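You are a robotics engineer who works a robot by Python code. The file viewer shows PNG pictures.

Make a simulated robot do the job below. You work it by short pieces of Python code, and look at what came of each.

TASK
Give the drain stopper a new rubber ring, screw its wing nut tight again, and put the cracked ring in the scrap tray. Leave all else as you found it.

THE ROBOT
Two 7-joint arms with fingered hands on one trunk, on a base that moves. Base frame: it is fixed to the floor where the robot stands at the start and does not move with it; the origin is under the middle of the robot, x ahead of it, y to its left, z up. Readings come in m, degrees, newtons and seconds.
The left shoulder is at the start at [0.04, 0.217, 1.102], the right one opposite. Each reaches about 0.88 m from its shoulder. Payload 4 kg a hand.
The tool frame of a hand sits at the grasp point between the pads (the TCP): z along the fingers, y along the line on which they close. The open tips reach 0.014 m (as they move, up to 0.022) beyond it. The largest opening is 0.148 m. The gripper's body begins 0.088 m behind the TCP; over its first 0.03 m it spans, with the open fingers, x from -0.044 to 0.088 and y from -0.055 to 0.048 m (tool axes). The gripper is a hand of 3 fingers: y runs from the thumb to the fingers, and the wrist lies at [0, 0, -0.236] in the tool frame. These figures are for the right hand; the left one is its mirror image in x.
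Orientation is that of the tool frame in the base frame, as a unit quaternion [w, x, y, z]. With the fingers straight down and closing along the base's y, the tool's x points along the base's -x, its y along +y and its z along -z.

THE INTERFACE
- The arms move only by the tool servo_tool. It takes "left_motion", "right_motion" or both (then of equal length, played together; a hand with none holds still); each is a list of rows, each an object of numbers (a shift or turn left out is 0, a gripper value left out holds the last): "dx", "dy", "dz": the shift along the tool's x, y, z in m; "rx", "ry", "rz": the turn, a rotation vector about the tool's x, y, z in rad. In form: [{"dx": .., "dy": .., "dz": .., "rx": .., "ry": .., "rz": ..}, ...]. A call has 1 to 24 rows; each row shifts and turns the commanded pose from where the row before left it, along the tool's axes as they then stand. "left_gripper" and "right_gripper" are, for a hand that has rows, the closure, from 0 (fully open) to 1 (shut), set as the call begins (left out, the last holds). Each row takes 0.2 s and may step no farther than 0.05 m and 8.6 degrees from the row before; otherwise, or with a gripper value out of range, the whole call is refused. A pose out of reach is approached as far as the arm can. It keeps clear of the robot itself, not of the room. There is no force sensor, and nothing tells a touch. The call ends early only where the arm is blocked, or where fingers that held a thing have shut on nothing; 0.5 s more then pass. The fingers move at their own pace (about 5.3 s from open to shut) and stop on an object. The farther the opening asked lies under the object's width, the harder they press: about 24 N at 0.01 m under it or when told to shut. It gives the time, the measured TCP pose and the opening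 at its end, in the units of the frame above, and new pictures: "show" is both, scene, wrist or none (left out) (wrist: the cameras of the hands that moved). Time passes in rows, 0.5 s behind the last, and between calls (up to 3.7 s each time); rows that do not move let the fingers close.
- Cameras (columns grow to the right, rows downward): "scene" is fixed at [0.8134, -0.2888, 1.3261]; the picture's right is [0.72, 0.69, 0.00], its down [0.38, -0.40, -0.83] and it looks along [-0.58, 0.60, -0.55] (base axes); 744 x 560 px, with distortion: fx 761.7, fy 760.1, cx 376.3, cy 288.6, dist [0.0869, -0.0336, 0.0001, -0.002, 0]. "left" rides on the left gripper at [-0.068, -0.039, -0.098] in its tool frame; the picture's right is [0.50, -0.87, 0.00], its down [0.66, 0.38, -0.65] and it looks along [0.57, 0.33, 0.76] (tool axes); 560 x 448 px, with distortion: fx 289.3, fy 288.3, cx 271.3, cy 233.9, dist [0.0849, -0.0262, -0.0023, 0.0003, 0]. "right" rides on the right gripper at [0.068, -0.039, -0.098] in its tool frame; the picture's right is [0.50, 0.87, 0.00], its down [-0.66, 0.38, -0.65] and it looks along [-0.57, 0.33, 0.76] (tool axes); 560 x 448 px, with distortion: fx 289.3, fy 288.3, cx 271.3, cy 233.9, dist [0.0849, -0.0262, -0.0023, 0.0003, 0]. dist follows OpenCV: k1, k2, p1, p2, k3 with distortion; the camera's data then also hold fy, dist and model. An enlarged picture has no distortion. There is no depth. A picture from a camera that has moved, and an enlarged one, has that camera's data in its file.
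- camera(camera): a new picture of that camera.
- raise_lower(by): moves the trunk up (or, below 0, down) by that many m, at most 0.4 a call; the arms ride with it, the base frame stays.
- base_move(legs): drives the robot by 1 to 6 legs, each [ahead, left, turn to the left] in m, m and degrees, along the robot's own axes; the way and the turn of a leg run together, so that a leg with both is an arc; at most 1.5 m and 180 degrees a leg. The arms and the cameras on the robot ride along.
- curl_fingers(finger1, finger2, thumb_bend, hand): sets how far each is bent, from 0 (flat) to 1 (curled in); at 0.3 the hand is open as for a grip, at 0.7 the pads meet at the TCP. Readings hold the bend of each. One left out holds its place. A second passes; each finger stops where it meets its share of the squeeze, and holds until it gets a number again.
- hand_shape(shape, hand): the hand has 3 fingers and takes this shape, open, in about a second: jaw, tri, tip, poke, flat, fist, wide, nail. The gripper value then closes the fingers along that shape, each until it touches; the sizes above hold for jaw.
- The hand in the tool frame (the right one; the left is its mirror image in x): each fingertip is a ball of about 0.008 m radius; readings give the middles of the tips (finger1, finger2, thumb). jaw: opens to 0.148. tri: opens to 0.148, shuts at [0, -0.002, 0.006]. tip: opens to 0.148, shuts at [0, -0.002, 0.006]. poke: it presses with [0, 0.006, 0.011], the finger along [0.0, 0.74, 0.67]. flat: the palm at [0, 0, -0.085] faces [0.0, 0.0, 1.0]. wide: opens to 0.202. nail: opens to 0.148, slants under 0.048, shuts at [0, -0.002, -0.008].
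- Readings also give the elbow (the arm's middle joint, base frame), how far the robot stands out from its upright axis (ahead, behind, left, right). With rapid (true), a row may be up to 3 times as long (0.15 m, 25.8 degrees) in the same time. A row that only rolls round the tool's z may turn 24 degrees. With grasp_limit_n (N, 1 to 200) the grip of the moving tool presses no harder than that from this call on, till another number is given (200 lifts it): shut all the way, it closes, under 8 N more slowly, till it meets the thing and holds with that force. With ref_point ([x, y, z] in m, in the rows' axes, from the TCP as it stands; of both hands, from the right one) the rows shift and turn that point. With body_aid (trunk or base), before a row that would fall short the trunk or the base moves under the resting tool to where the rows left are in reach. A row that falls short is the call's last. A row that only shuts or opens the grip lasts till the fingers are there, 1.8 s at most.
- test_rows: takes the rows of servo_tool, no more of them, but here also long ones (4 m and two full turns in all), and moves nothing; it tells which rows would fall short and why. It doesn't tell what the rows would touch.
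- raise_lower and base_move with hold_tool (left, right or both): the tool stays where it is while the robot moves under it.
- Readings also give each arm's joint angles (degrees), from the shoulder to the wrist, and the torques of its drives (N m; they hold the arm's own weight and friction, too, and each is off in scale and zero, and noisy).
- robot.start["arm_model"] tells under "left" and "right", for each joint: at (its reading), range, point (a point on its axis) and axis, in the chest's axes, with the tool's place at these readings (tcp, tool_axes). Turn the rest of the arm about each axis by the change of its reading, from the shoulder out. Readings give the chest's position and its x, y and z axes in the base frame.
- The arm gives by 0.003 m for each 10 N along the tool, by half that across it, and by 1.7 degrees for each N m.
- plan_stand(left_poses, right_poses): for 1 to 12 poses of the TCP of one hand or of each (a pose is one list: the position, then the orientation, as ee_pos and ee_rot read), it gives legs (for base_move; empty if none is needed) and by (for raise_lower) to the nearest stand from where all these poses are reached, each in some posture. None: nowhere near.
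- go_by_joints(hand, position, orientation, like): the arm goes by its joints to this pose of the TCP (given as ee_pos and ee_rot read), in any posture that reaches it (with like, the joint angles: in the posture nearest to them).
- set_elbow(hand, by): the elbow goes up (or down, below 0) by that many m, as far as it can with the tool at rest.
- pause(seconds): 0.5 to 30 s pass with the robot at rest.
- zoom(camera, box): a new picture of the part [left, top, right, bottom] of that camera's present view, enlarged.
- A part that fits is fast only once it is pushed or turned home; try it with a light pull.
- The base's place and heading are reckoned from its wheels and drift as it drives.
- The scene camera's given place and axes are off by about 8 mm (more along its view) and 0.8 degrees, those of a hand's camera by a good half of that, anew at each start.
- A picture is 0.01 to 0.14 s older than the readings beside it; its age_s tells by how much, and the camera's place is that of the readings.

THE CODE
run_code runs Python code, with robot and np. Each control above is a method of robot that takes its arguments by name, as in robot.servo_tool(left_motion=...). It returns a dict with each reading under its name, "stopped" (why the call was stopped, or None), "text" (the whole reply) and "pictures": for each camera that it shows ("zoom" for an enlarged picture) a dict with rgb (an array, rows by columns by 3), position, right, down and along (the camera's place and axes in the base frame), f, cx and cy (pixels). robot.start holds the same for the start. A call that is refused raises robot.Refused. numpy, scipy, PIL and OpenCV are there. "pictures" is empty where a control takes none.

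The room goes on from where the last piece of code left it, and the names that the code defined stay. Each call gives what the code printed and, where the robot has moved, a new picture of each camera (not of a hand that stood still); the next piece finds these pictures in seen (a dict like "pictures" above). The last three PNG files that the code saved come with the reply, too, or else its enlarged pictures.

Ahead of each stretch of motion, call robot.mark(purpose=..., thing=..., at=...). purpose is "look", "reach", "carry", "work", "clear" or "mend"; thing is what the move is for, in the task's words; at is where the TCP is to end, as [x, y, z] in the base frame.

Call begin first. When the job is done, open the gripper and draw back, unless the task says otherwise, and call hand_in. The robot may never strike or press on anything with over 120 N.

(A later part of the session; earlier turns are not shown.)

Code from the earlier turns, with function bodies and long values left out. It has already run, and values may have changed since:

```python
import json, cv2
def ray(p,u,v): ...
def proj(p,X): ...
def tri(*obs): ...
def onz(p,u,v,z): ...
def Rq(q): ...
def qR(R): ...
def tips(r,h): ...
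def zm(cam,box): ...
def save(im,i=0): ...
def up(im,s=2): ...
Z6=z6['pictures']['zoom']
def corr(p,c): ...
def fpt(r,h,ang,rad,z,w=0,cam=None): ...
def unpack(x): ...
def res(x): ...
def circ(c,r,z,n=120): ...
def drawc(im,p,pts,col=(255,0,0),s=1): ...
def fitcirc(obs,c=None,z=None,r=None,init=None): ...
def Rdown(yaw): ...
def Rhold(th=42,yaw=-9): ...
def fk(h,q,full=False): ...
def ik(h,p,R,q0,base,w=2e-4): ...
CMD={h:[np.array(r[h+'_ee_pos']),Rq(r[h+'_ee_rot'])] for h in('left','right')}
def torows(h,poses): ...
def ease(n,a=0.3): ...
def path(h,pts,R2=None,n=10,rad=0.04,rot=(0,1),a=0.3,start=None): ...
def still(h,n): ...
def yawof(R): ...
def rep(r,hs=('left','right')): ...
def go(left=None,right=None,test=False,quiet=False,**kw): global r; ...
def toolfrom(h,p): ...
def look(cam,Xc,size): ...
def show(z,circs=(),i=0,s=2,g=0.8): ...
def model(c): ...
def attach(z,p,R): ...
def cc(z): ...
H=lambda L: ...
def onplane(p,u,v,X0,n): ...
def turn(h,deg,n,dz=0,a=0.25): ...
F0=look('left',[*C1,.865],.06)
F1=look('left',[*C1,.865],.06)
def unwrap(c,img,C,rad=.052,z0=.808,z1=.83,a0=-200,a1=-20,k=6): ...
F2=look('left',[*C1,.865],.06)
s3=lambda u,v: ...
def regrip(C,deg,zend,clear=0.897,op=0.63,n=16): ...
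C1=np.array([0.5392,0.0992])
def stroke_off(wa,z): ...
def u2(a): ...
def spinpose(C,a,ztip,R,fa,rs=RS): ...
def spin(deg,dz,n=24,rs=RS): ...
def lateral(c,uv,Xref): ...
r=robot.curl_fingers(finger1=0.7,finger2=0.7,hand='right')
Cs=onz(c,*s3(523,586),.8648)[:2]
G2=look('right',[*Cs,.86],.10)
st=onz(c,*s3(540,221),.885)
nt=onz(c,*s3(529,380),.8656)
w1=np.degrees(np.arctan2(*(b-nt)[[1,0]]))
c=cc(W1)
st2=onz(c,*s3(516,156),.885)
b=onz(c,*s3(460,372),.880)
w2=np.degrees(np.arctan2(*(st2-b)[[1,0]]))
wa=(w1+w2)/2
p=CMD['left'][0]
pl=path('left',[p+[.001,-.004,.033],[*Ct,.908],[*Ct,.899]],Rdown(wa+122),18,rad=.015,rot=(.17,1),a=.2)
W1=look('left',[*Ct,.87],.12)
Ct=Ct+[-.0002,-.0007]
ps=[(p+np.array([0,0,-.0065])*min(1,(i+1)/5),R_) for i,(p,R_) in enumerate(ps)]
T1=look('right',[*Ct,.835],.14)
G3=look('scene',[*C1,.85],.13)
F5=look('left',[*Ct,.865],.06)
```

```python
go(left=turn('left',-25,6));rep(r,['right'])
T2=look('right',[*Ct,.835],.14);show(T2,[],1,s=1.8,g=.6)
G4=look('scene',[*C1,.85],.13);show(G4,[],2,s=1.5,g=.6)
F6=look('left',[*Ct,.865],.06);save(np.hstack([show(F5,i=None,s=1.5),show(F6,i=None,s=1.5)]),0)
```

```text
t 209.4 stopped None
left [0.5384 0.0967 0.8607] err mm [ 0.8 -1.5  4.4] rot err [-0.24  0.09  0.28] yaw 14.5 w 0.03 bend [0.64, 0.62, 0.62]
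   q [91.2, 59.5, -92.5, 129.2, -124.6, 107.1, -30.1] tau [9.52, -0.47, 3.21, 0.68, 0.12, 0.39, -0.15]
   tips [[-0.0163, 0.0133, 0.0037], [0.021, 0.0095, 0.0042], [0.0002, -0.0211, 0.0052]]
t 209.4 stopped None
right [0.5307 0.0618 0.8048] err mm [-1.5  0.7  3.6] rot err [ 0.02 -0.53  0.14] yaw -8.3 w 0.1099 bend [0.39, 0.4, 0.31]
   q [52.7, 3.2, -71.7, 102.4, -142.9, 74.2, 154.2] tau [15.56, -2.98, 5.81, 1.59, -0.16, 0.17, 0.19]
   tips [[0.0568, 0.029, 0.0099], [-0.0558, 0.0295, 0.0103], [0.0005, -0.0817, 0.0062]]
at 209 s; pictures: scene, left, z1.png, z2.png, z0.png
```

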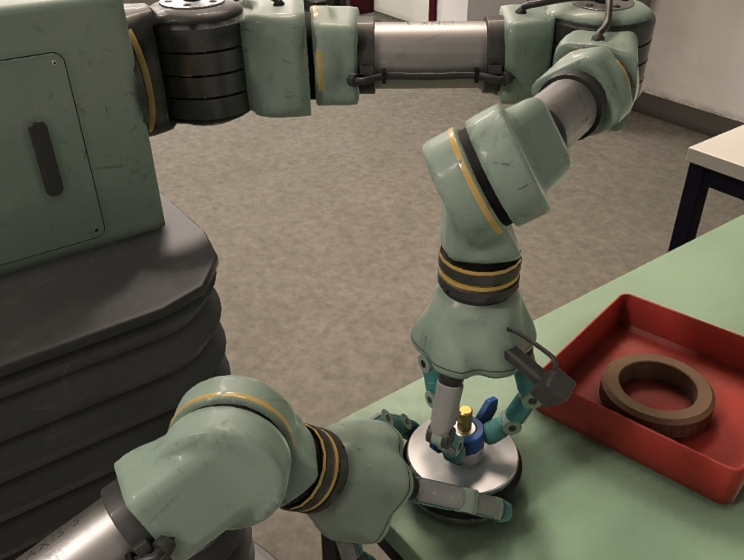

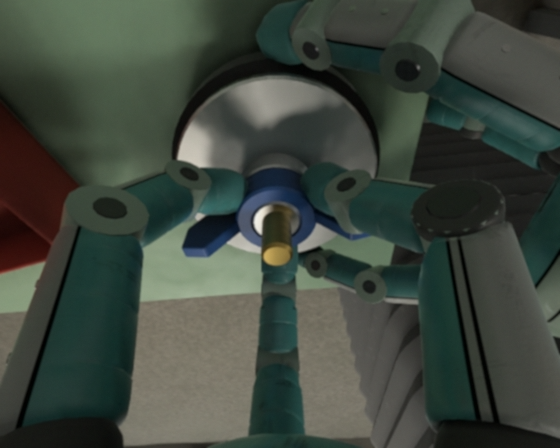

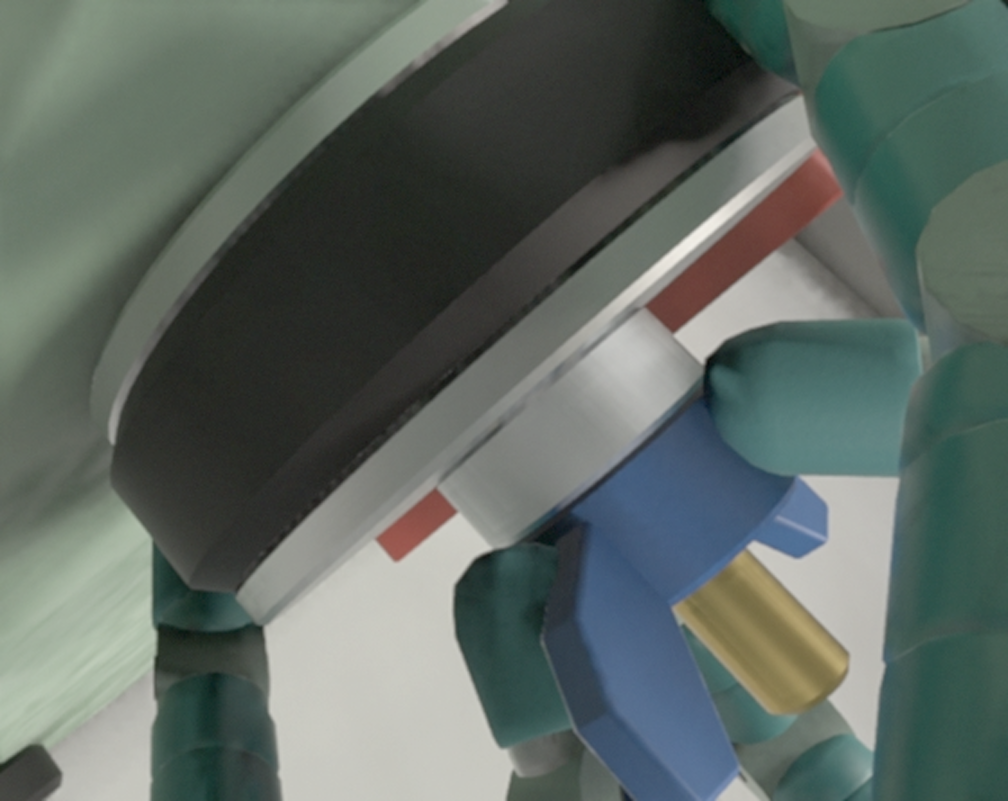

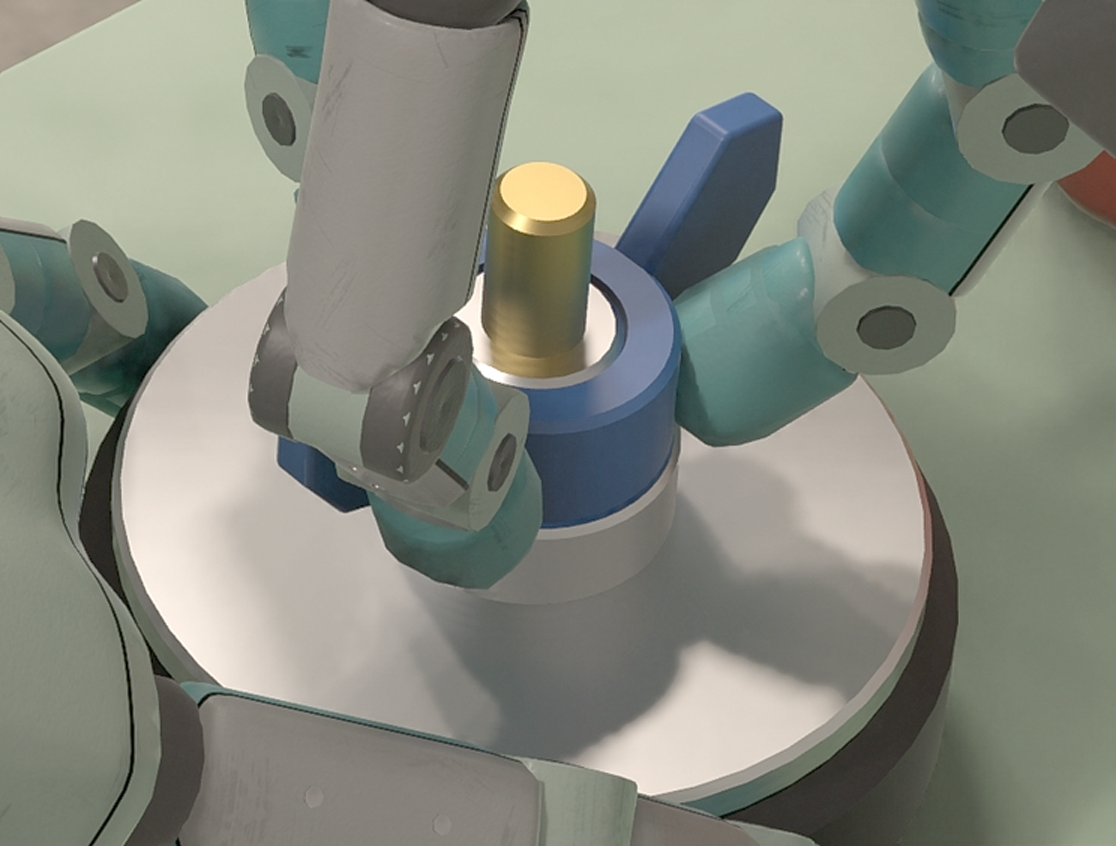

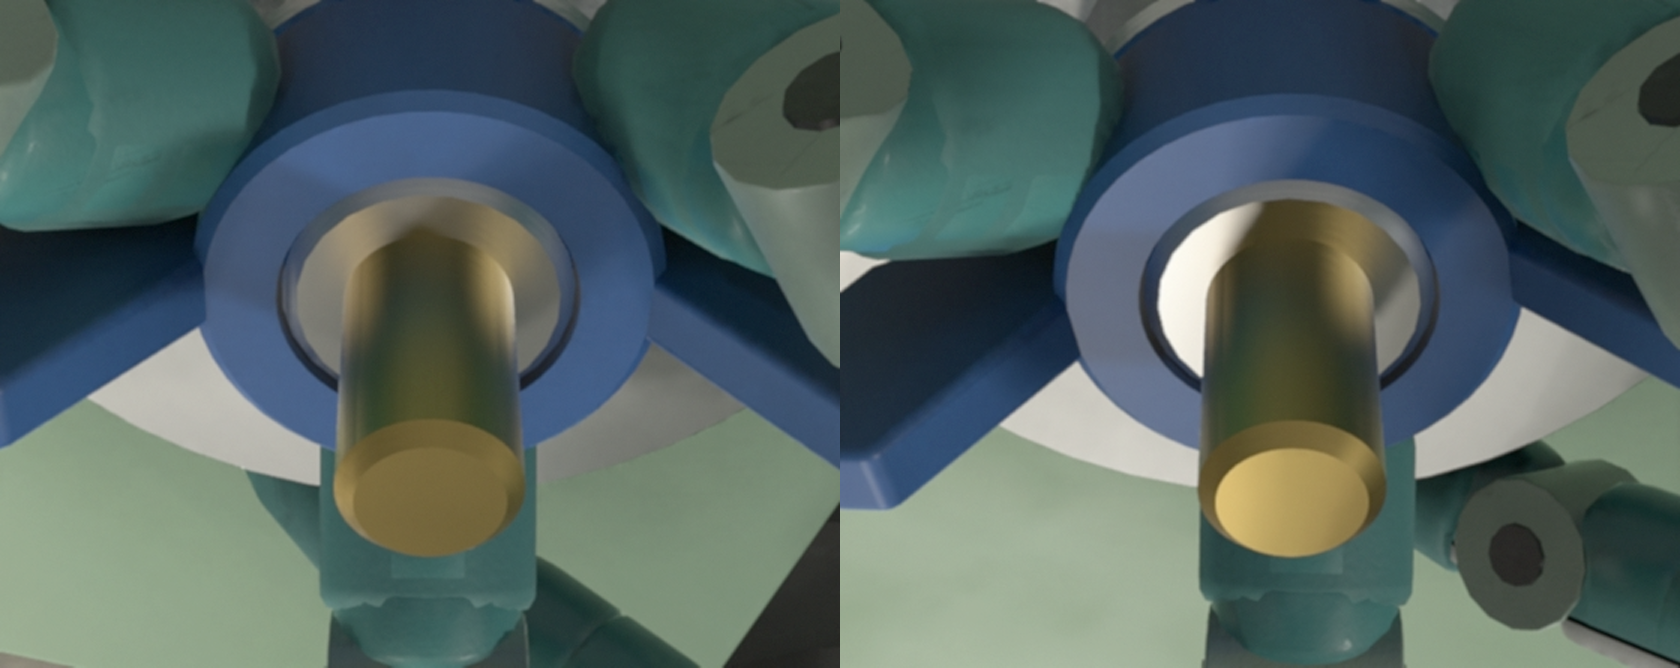

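```python
go(left=turn('left',-15,4));rep(r,['right'])
T3=look('right',[*Ct,.835],.14);show(T3,[],1,s=1.8,g=.6)
G5=look('scene',[*C1,.85],.13);show(G5,[],2,s=1.5,g=.6)
F7=look('left',[*Ct,.865],.06);save(np.hstack([show(F1,i=None,s=1.5),show(F7,i=None,s=1.5)]),0)
```

```text
t 210.8 stopped None
left [0.5381 0.0966 0.8605] err mm [ 0.5 -1.6  4.2] rot err [-0.23 -0.34  0.68] yaw -0.1 w 0.0303 bend [0.64, 0.62, 0.62]
   q [92.7, 59.5, -94.4, 129.5, -123.9, 105.7, -43.7] tau [9.32, 0.08, 3.48, 1.27, 0.01, 0.37, -0.35]
   tips [[-0.0166, 0.0119, 0.0044], [0.021, 0.0095, 0.0042], [0.0002, -0.0211, 0.0052]]
t 210.8 stopped None
right [0.5309 0.0619 0.8047] err mm [-1.3  0.8  3.5] rot err [ 0.02 -0.59 -0.01] yaw -8.4 w 0.1105 bend [0.39, 0.4, 0.31]
   q [52.6, 3.2, -71.7, 102.5, -143.1, 74.2, 154.4] tau [15.28, -2.68, 5.81, 2.22, -0.27, 0.21, 0.21]
   tips [[0.0569, 0.0309, 0.0115], [-0.0558, 0.0295, 0.0103], [0.0005, -0.0817, 0.0062]]
at 211 s; pictures: scene, left, z1.png, z2.png, z0.png
```

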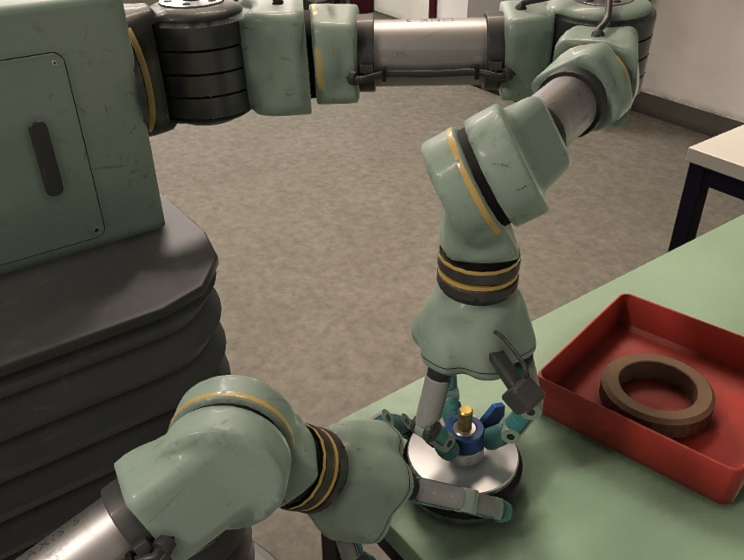

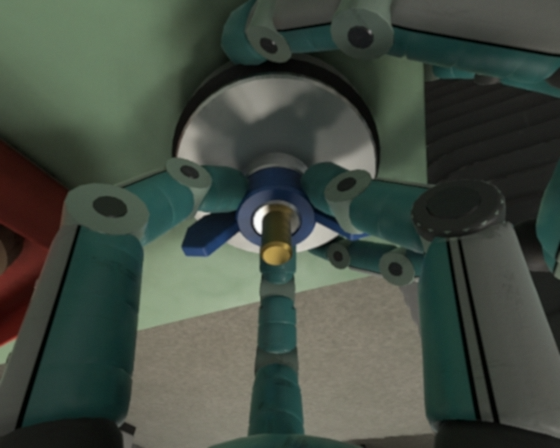

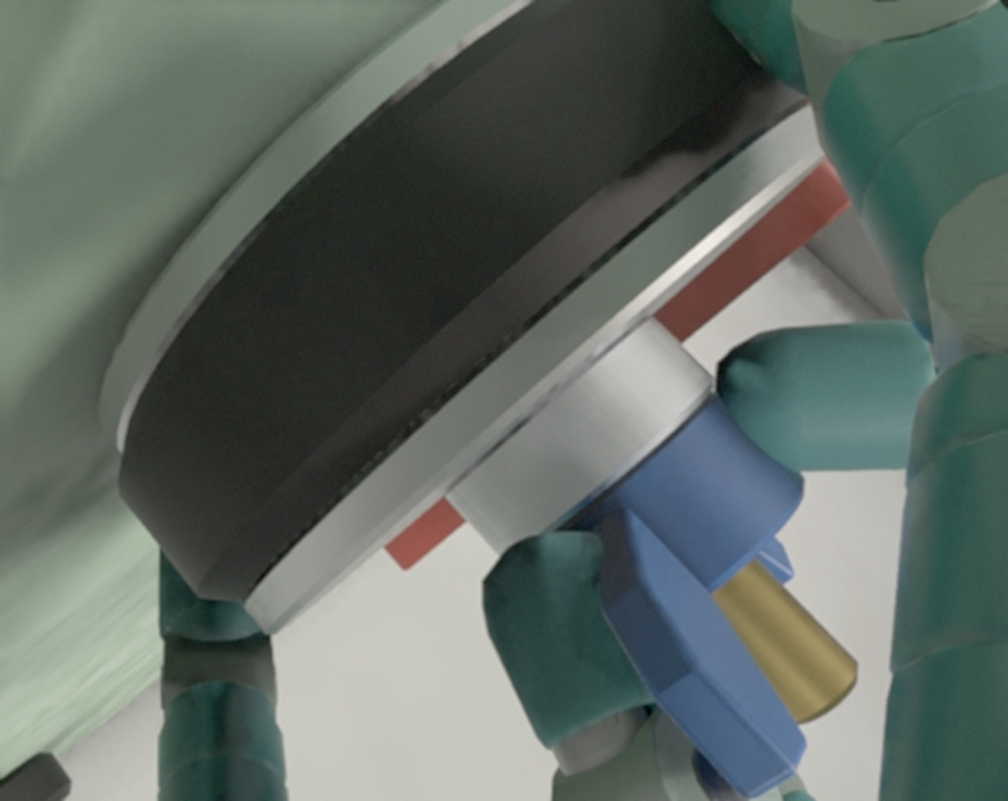

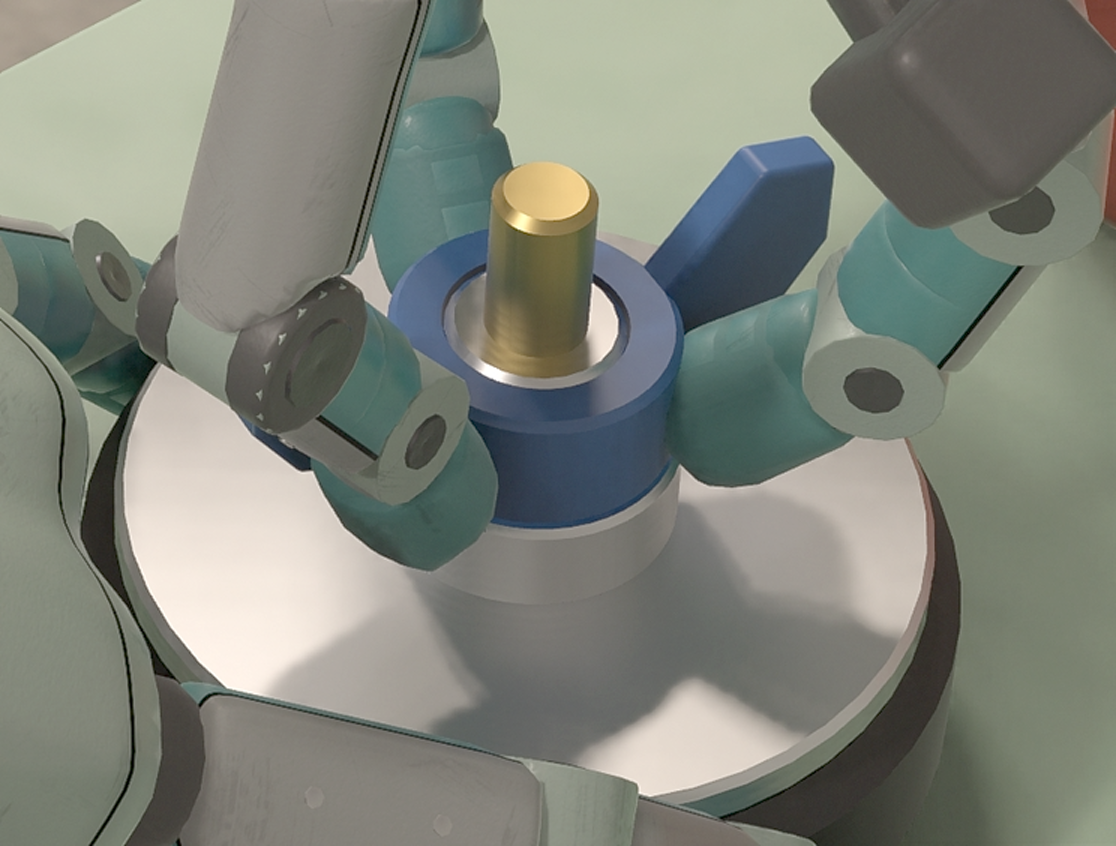

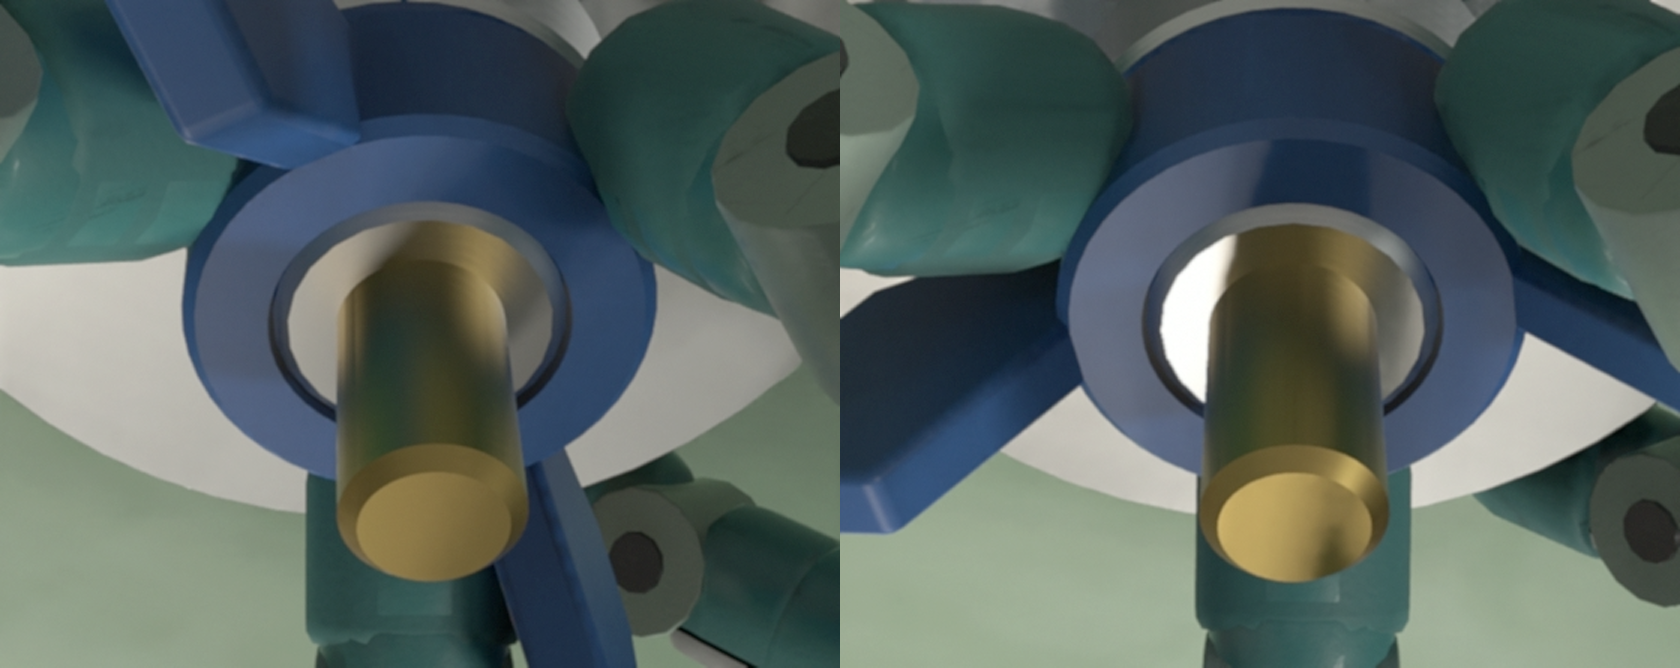

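```python
from scipy.ndimage import map_coordinates,gaussian_filter1d
def edgeprof(z,C,r0,zz,a0,a1,w=.0009,step=.5):
    c=cc(z);A=np.radians(np.arange(a0,a1,step));Rr=np.linspace(r0-w,r0+w,121)
    AA,RR=np.meshgrid(A,Rr);uv=proj(c,np.c_[C[0]+(RR*np.cos(AA)).ravel(),C[1]+(RR*np.sin(AA)).ravel(),np.full(AA.size,zz)])
    g=np.stack([map_coordinates(z['rgb'][...,k].astype(float),[uv[:,1],uv[:,0]],order=3).reshape(AA.shape) for k in range(3)],-1)
    return A,Rr,g
rows=[]
for z,uv in[(F5,(429,297)),(F6,(1289-840,300)),(F7,(1293-840,325))]:
    C=onz(cc(z),*s3(*uv),.865)[:2];A,Rr,g=edgeprof(z,C,.0093,.865,-150,110,w=.0013,step=.2);rows.append(cv2.resize(np.clip(g,0,255).astype(np.uint8),None,fx=1,fy=2))
SZ=look('scene',[*Ct,.865],.05);SB=look('scene',[.56,.07,.803],.05)
save(np.vstack(rows),0);show(SB,[],1,s=1.5,g=.6);show(SZ,[],2,s=1.5)
```

```text
at 211 s; pictures: z0.png, z1.png, z2.png
```

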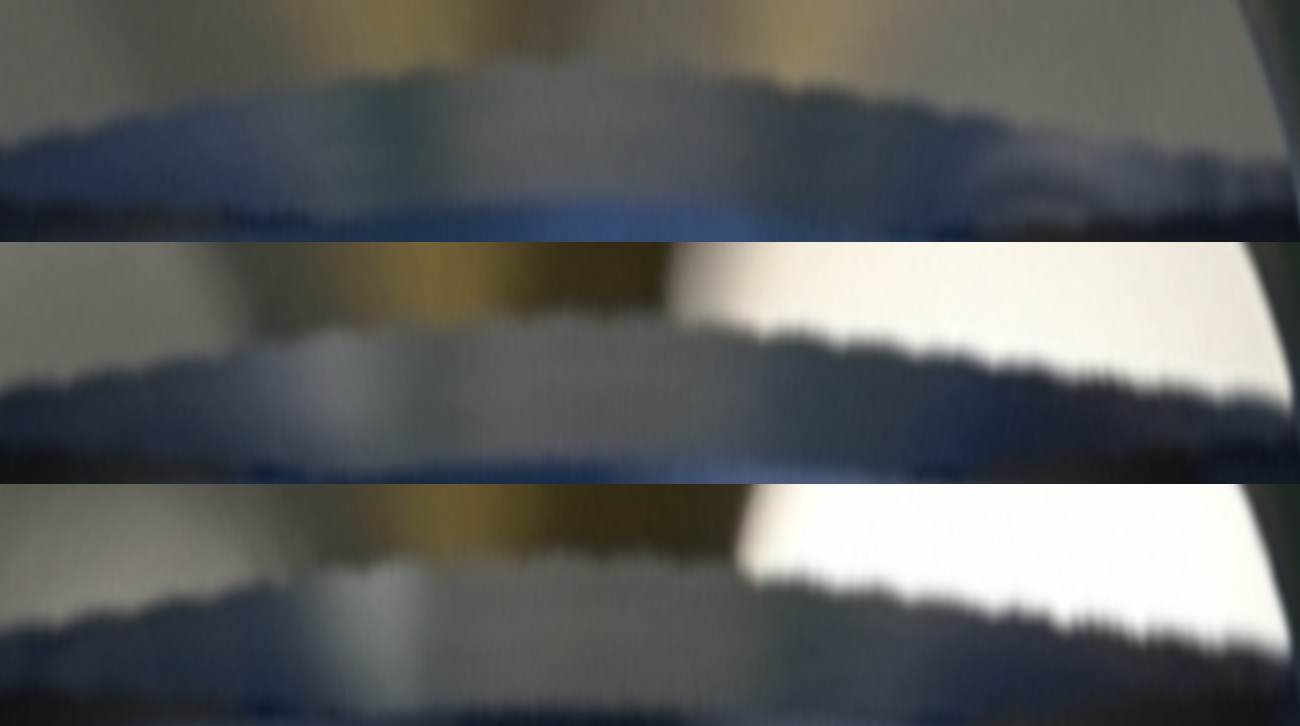

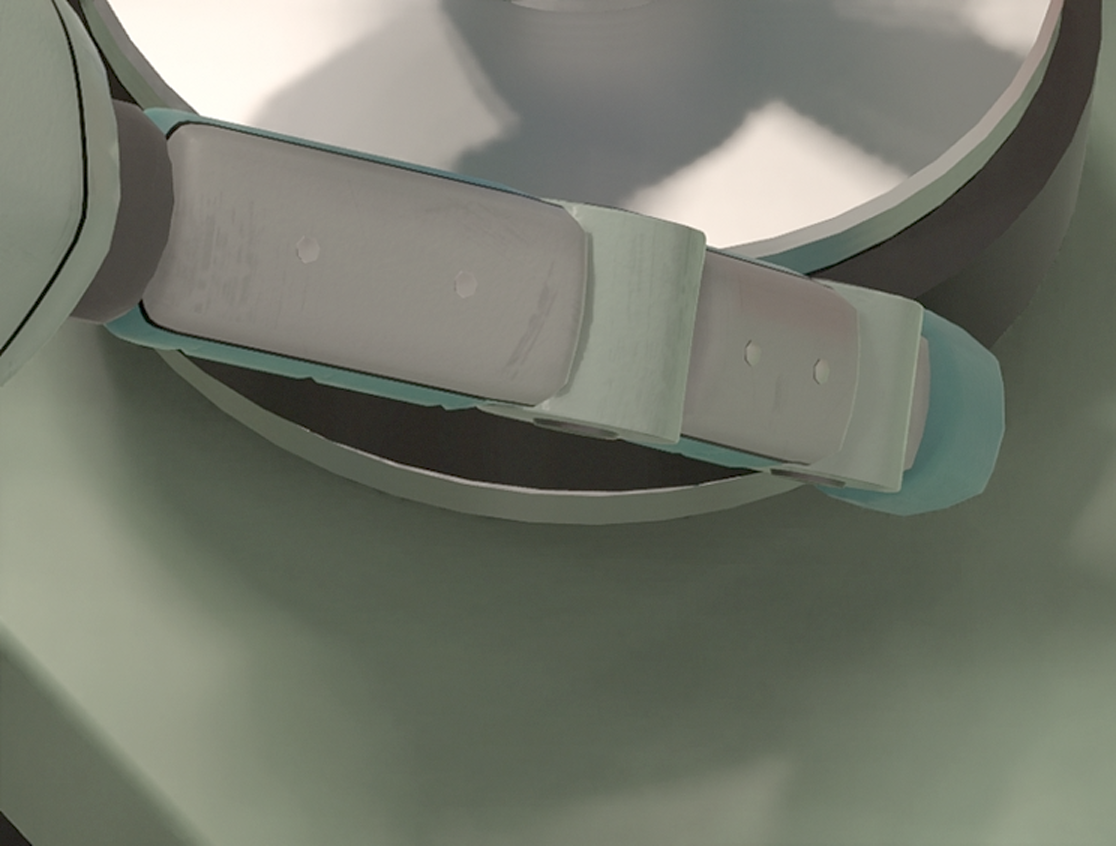

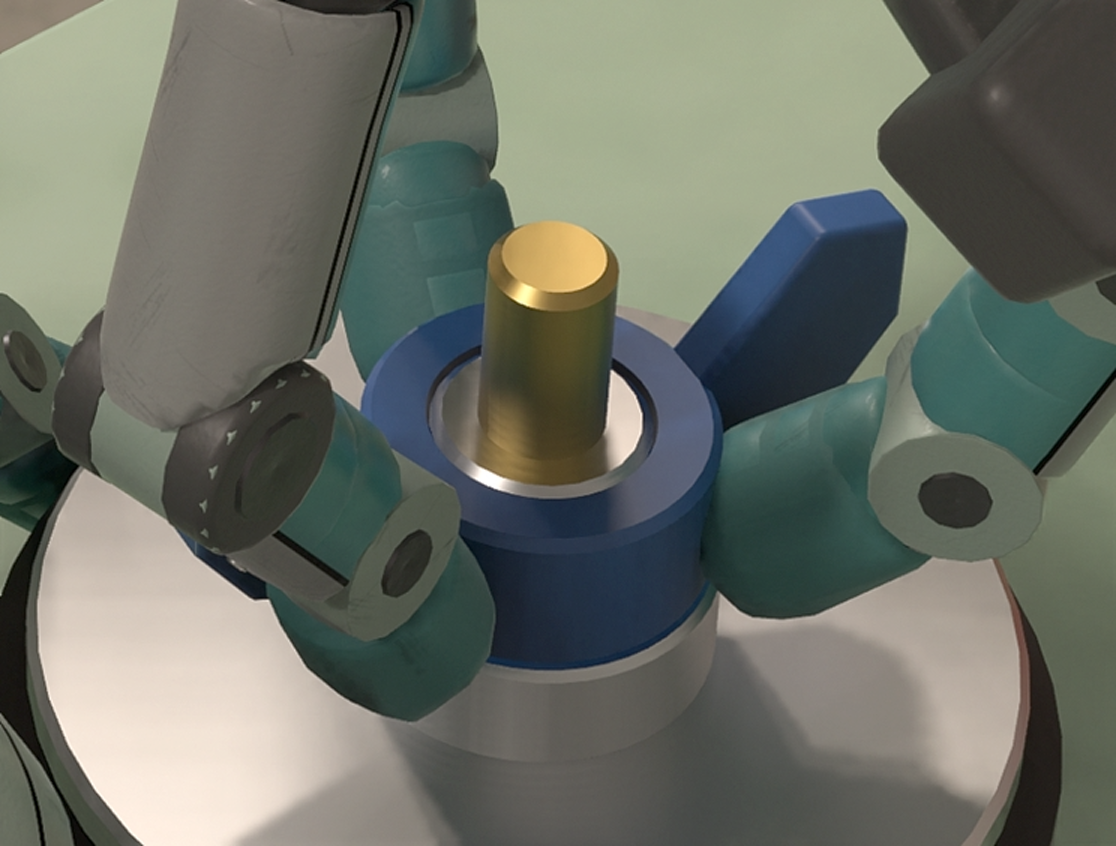

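```python
go(left=turn('left',-10,3));rep(r,['right'])
F8=look('left',[*Ct,.865],.06);save(np.hstack([show(F7,i=None,s=1.5),show(F8,i=None,s=1.5)]),0)
SZ2=look('scene',[*Ct,.865],.05);SB2=look('scene',[.56,.07,.803],.05)
show(SB2,[],1,s=1.5,g=.6);show(SZ2,[],2,s=1.5)
```

```text
t 212.1 stopped None
left [0.5378 0.0968 0.8605] err mm [ 0.2 -1.4  4.2] rot err [-0.48 -0.19  0.47] yaw -10.3 w 0.0303 bend [0.64, 0.63, 0.62]
   q [93.7, 59.6, -95.6, 129.6, -123.3, 104.6, -53.3] tau [9.68, -0.23, 3.53, 0.96, 0.11, 0.27, -0.42]
   tips [[-0.0172, 0.0105, 0.0054], [0.0204, 0.0098, 0.0046], [0.0002, -0.0211, 0.0052]]
t 212.1 stopped None
right [0.5309 0.062  0.8047] err mm [-1.3  0.9  3.5] rot err [ 0.02 -0.54 -0.12] yaw -8.5 w 0.1106 bend [0.39, 0.4, 0.31]
   q [52.6, 3.2, -71.7, 102.6, -143.3, 74.2, 154.6] tau [15.54, -2.7, 5.78, 1.76, -0.23, 0.24, 0.18]
   tips [[0.0569, 0.0309, 0.0115], [-0.0546, 0.0275, 0.0104], [0.0005, -0.0817, 0.0062]]
at 212 s; pictures: scene, left, z0.png, z1.png, z2.png
```

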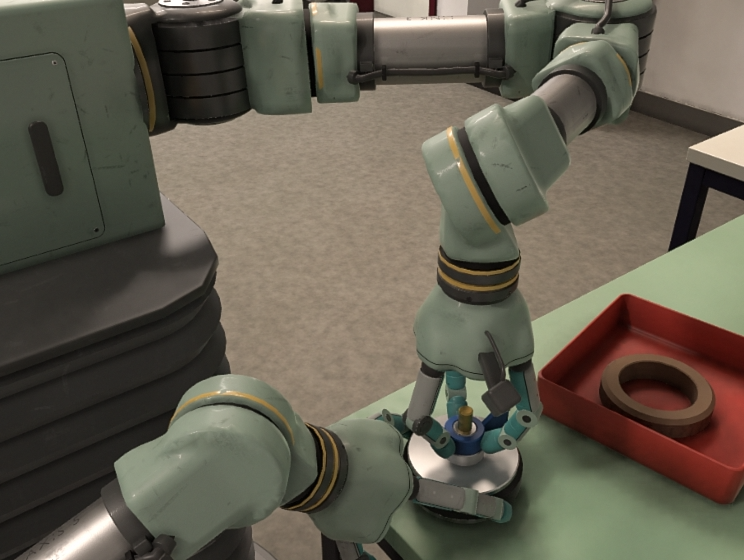

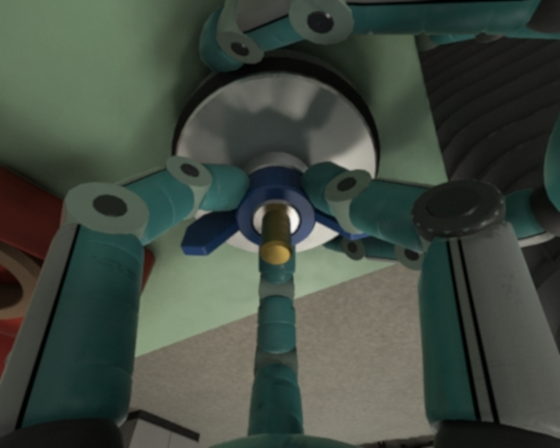

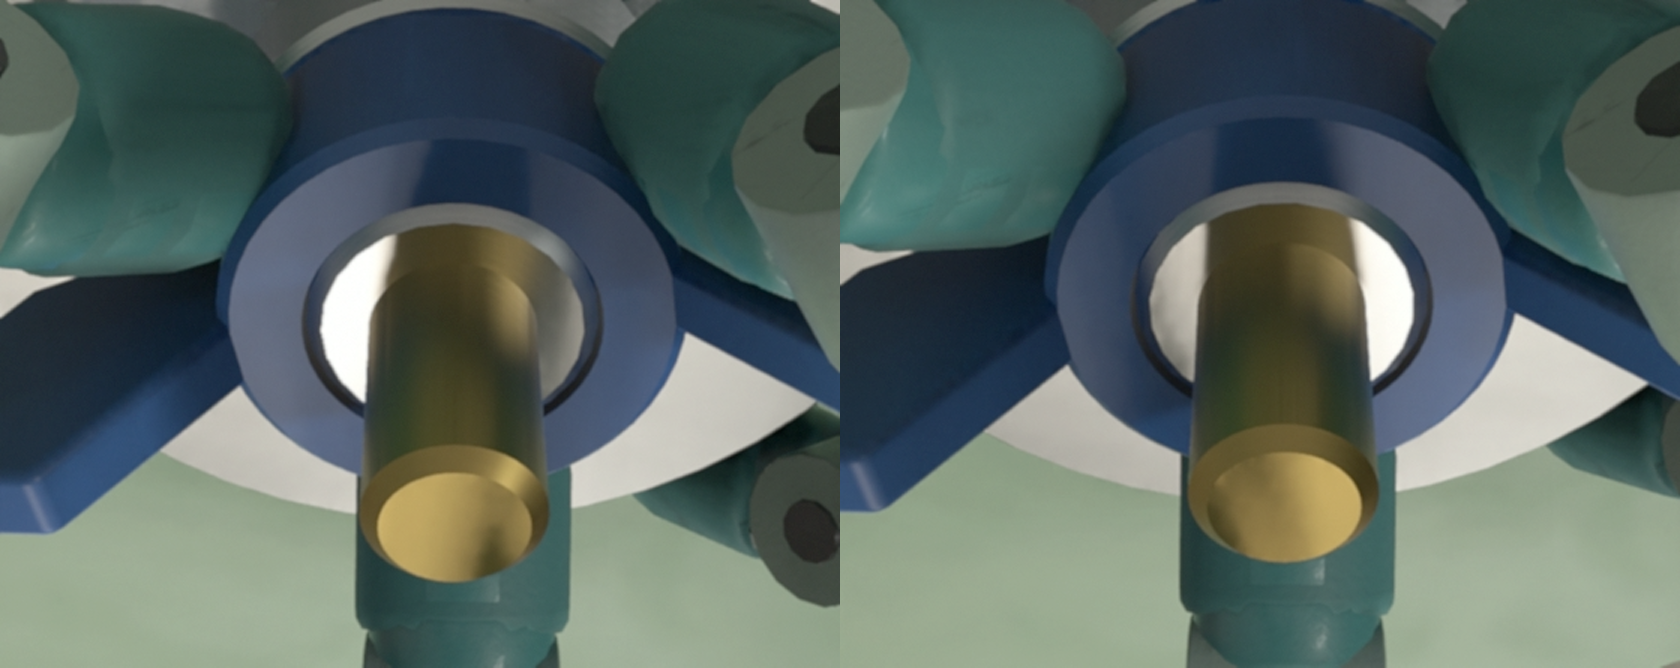

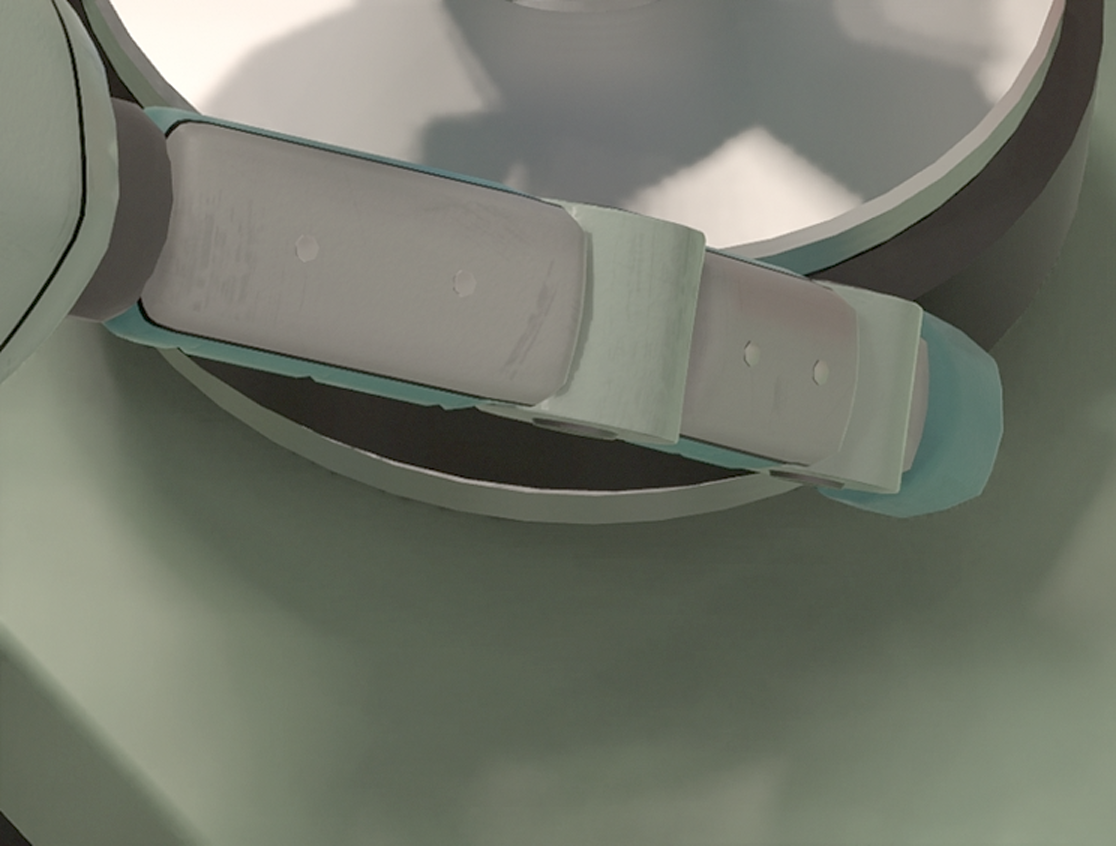

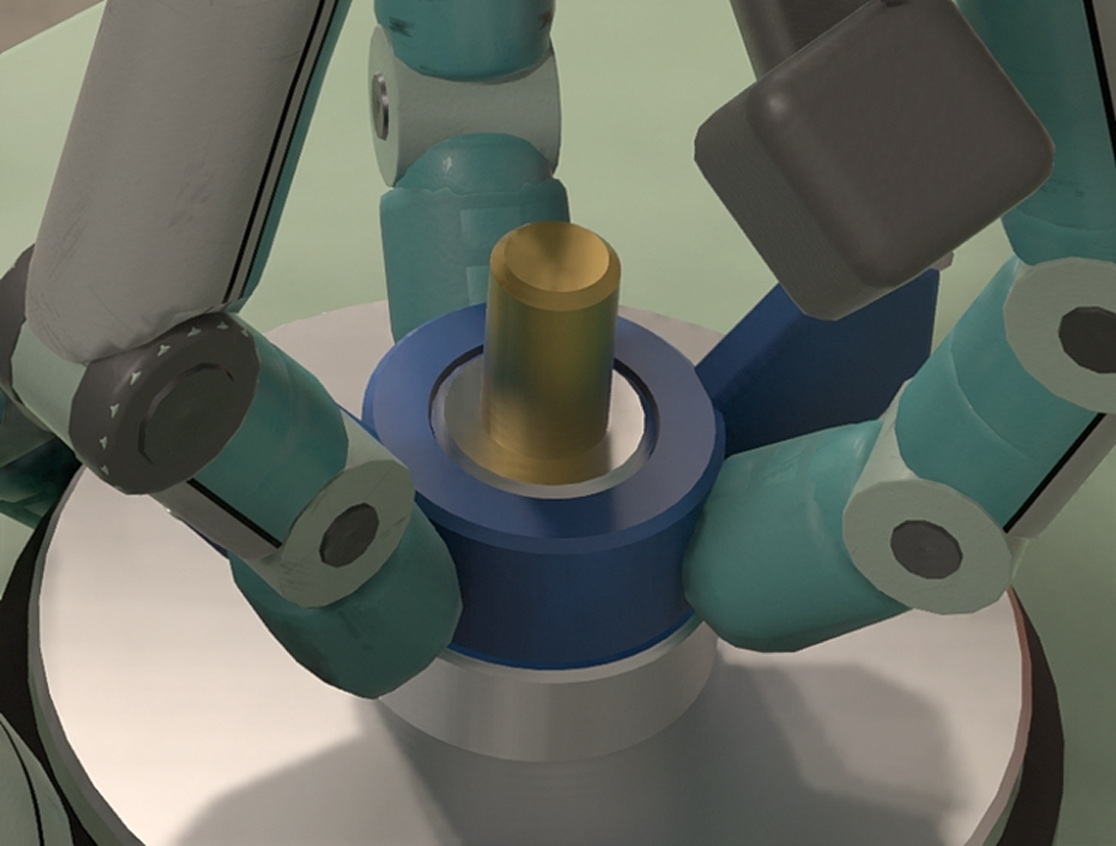

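```python
def edgefit(z,C,r0,zz,ranges,w=.0005,it=4):
    C=np.array(C,float)
    for k in range(it):
        As=[];Es=[];Ws=[]
        for a0,a1 in ranges:
            A,Rr,g=edgeprof(z,C,r0,zz,a0,a1,w=w,step=1.)
            d=np.linalg.norm(gaussian_filter1d(g,4,axis=0,order=1),axis=-1);d[:6]=0;d[-6:]=0
            i=d.argmax(0);m=np.abs(np.arange(len(Rr))[:,None]-i)<22;wt=(d*m)**3
            As+=list(A);Es+=list((wt*Rr[:,None]).sum(0)/wt.sum(0));Ws+=list(d.max(0))
        A,E,W=map(np.array,(As,Es,Ws));W=np.minimum(W,np.median(W));W/=W.max()
        M=np.c_[np.ones_like(A),np.cos(A),np.sin(A)];ww=W.copy()
        for _ in range(5):
            x=np.linalg.lstsq(M*ww[:,None],E*ww,rcond=None)[0];e=E-M@x;ww=W/np.sqrt(1+(e/8e-5)**4)
        C=C+x[1:];r0=x[0]
    return C,r0,A,e,ww
def phase(A,e,ww,n):
    s=(ww**2*e*np.exp(1j*n*A)).sum()/(ww**2).sum()*2;return round(np.degrees(np.angle(s))/n,1),round(abs(s)*1e3,3)
print('left camera')
for nm,z,uv,az in[('F0',F0,(472,290),-130),('F1',F1,(420,320),-10),('F2',F2,(431,280),20),('F5',F5,(429,295),9),('F6',F6,(449,298),-16),('F7',F7,(453,323),-30),('F8',F8,(442,303),-40)]:
    C=onz(cc(z),*s3(uv[0],uv[1]+6),.865)[:2]
    C,r0,A,e,ww=edgefit(z,C,.0094,.865,[(az-125,az+125)],w=.0006)
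    Cn_,rn,A2_,e2_,w2_=edgefit(z,C,.0159,.865,[(az-20 if nm in('F5','F6','F7','F8') else az-110,az+10),(az-135,az-105),(az+105,az+135),(az+55,az+72),(az-72,az-55)],w=.0006)
    dz=-((Cn_-C)@u2(az)[:2])*(cc(z)['position'][2]-.865)/np.linalg.norm(cc(z)['position'][:2]-C)
    print(nm,'stem r',round(r0,5),'phase',phase(A,e,ww,24),'nut r',round(rn,5),'nut above stem mm',round(dz*1e3,3))
print('scene')
Z6['cam']='scene'
for nm,z,uv in[('start',Z6,(361,270)),('SZ',SZ,s3(542,417)),('SZ2',SZ2,s3(544,417))]:
    C=onz(cc(z),*uv,.865)[:2]
    C,r0,A,e,ww=edgefit(z,C,.0094,.865,[(-180,70)],w=.0006)
    Cn_,rn,*_=edgefit(z,C,.0159,.865,[(-85,40),(150,215)],w=.0006)
    dz=-((Cn_-C)@u2(-55)[:2])*(cc(z)['position'][2]-.865)/np.linalg.norm(cc(z)['position'][:2]-C)
    print(nm,'stem r',round(r0,5),'phase',phase(A,e,ww,24),'nut r',round(rn,5),'nut above stem mm',round(dz*1e3,3))
```

```text
left camera
F0 stem r 0.00937 phase (np.float64(4.8), np.float64(0.028)) nut r 0.01624 nut above stem mm 0.334
F1 stem r 0.00959 phase (np.float64(-0.4), np.float64(0.02)) nut r 0.01664 nut above stem mm 0.213
F2 stem r 0.00939 phase (np.float64(1.3), np.float64(0.029)) nut r 0.01627 nut above stem mm 0.51
F5 stem r 0.0093 phase (np.float64(5.7), np.float64(0.027)) nut r 0.01596 nut above stem mm 0.095
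F6 stem r 0.00935 phase (np.float64(0.7), np.float64(0.027)) nut r 0.01613 nut above stem mm 0.166
F7 stem r 0.00938 phase (np.float64(-0.5), np.float64(0.028)) nut r 0.01608 nut above stem mm 0.134
F8 stem r 0.0094 phase (np.float64(-1.1), np.float64(0.03)) nut r 0.01608 nut above stem mm 0.136
scene
start stem r 0.00937 phase (np.float64(4.9), np.float64(0.027)) nut r 0.01617 nut above stem mm 0.161
SZ stem r 0.00936 phase (np.float64(-0.2), np.float64(0.03)) nut r 0.01599 nut above stem mm -0.16
SZ2 stem r 0.00936 phase (np.float64(-0.8), np.float64(0.028)) nut r 0.01619 nut above stem mm -0.108
at 212 s; pictures: none, as the robot has not moved
```

```python
tiles=[]
def chamfer(z,uv,az):
    C=onz(cc(z),*uv,.865)[:2]
    C,r0,*_=edgefit(z,C,.0094,.865,[(az-125,az+125)],w=.0006)
    A,Rr,g=edgeprof(z,C,.0104,.865,az-14,az+14,w=.002,step=.5)
    pr=g.mean(1);d=np.linalg.norm(gaussian_filter1d(pr,1.5,axis=0,order=1),axis=-1)
    out=[]
    for lo,hi in[(r0-.0004,r0+.0004),(r0+.0006,r0+.0024)]:
        m=(Rr>lo)&(Rr<hi);i=np.argmax(d*m);k=np.abs(np.arange(len(Rr))-i)<7;out.append((d[k]**2*Rr[k]).sum()/(d[k]**2).sum())
    tanel=(cc(z)['position'][2]-.865)/(np.linalg.norm(cc(z)['position'][:2]-C)-.011)
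    A,Rr,g=edgeprof(z,C,.0104,.865,az-120,az+120,w=.002,step=.25);tiles.append(np.clip(g,0,255).astype(np.uint8))
    return round((out[1]-out[0])*1e3*.00937/r0,3),round(tanel,2)
for nm,z,uv in[('start',Z6,(361,270)),('SZ',SZ,s3(542,417)),('SZ2',SZ2,s3(544,417))]: print(nm,chamfer(z,uv,-55))
for nm,z,uv,az in[('F0',F0,(472,290),-130),('F1',F1,(420,320),-10),('F2',F2,(431,280),20),('F5',F5,(429,295),9),('F6',F6,(449,298),-16),('F7',F7,(453,323),-30),('F8',F8,(442,303),-40)]: print(nm,chamfer(z,s3(uv[0],uv[1]+6),az))
save(np.vstack(tiles),0)
```

```text
start (np.float64(1.555), np.float64(0.97))
SZ (np.float64(1.685), np.float64(0.97))
SZ2 (np.float64(1.739), np.float64(0.97))
F0 (np.float64(1.592), np.float64(1.49))
F1 (np.float64(1.545), np.float64(1.48))
F2 (np.float64(1.354), np.float64(1.43))
F5 (np.float64(1.465), np.float64(1.49))
F6 (np.float64(1.459), np.float64(1.48))
F7 (np.float64(1.667), np.float64(1.48))
F8 (np.float64(1.691), np.float64(1.49))
at 212 s; pictures: z0.png
```

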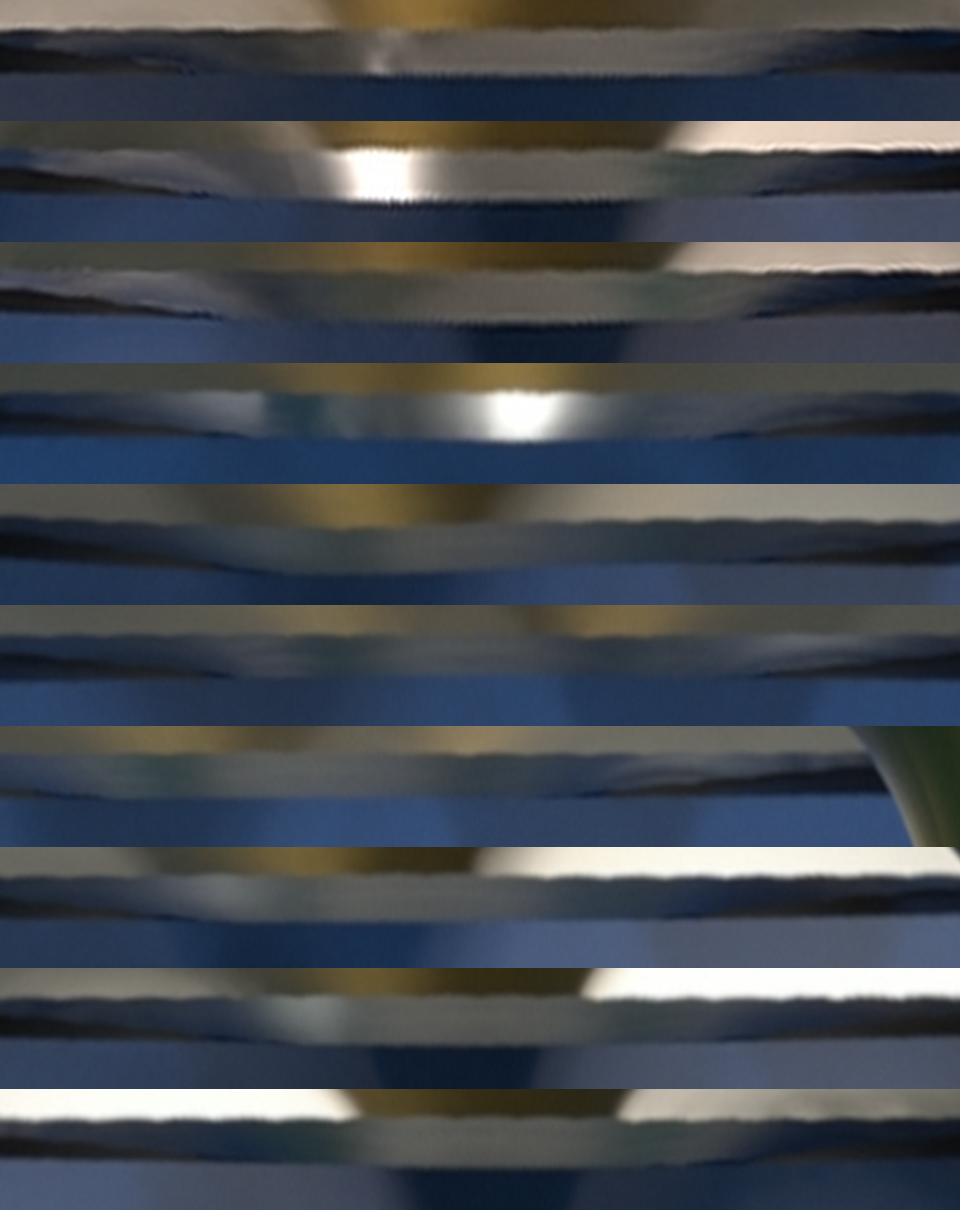

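```python
robot.mark(purpose='clear',thing='wing nut',at=[0.50,0.19,0.99])
go(left=path('left',[[*Ct,.863]],None,3)+[(np.r_[Ct,.863],CMD['left'][1])],left_gripper=0.68)
SZ3=look('scene',[*Ct,.865],.05);show(SZ3,[],0,s=1.5)
print('scene',chamfer(SZ3,s3(544,417),-55),'start 1.555')
F9=look('left',[*Ct,.865],.06);show(F9,[],1,s=1.5)
T4=look('right',[*Ct,.835],.14);show(T4,[],2,s=1.8,g=.6)
```

```text
t 213.5 stopped None
left [0.5368 0.099  0.864 ] err mm [-0.8  0.8  1. ] rot err [-0.23  0.02 -0.11] yaw -10.9 w 0.0475 bend [0.58, 0.57, 0.57]
   q [94.3, 59.6, -95.6, 129.5, -122.9, 105.2, -54.3] tau [11.75, -0.93, 5.86, 0.93, -0.04, -0.09, 0.06]
   tips [[-0.0271, 0.0162, 0.0062], [0.0275, 0.0145, 0.0057], [0.0004, -0.0322, 0.0061]]
scene (np.float64(1.737), np.float64(0.97)) start 1.555
at 214 s; pictures: scene, left, z0.png, z1.png, z2.png
```

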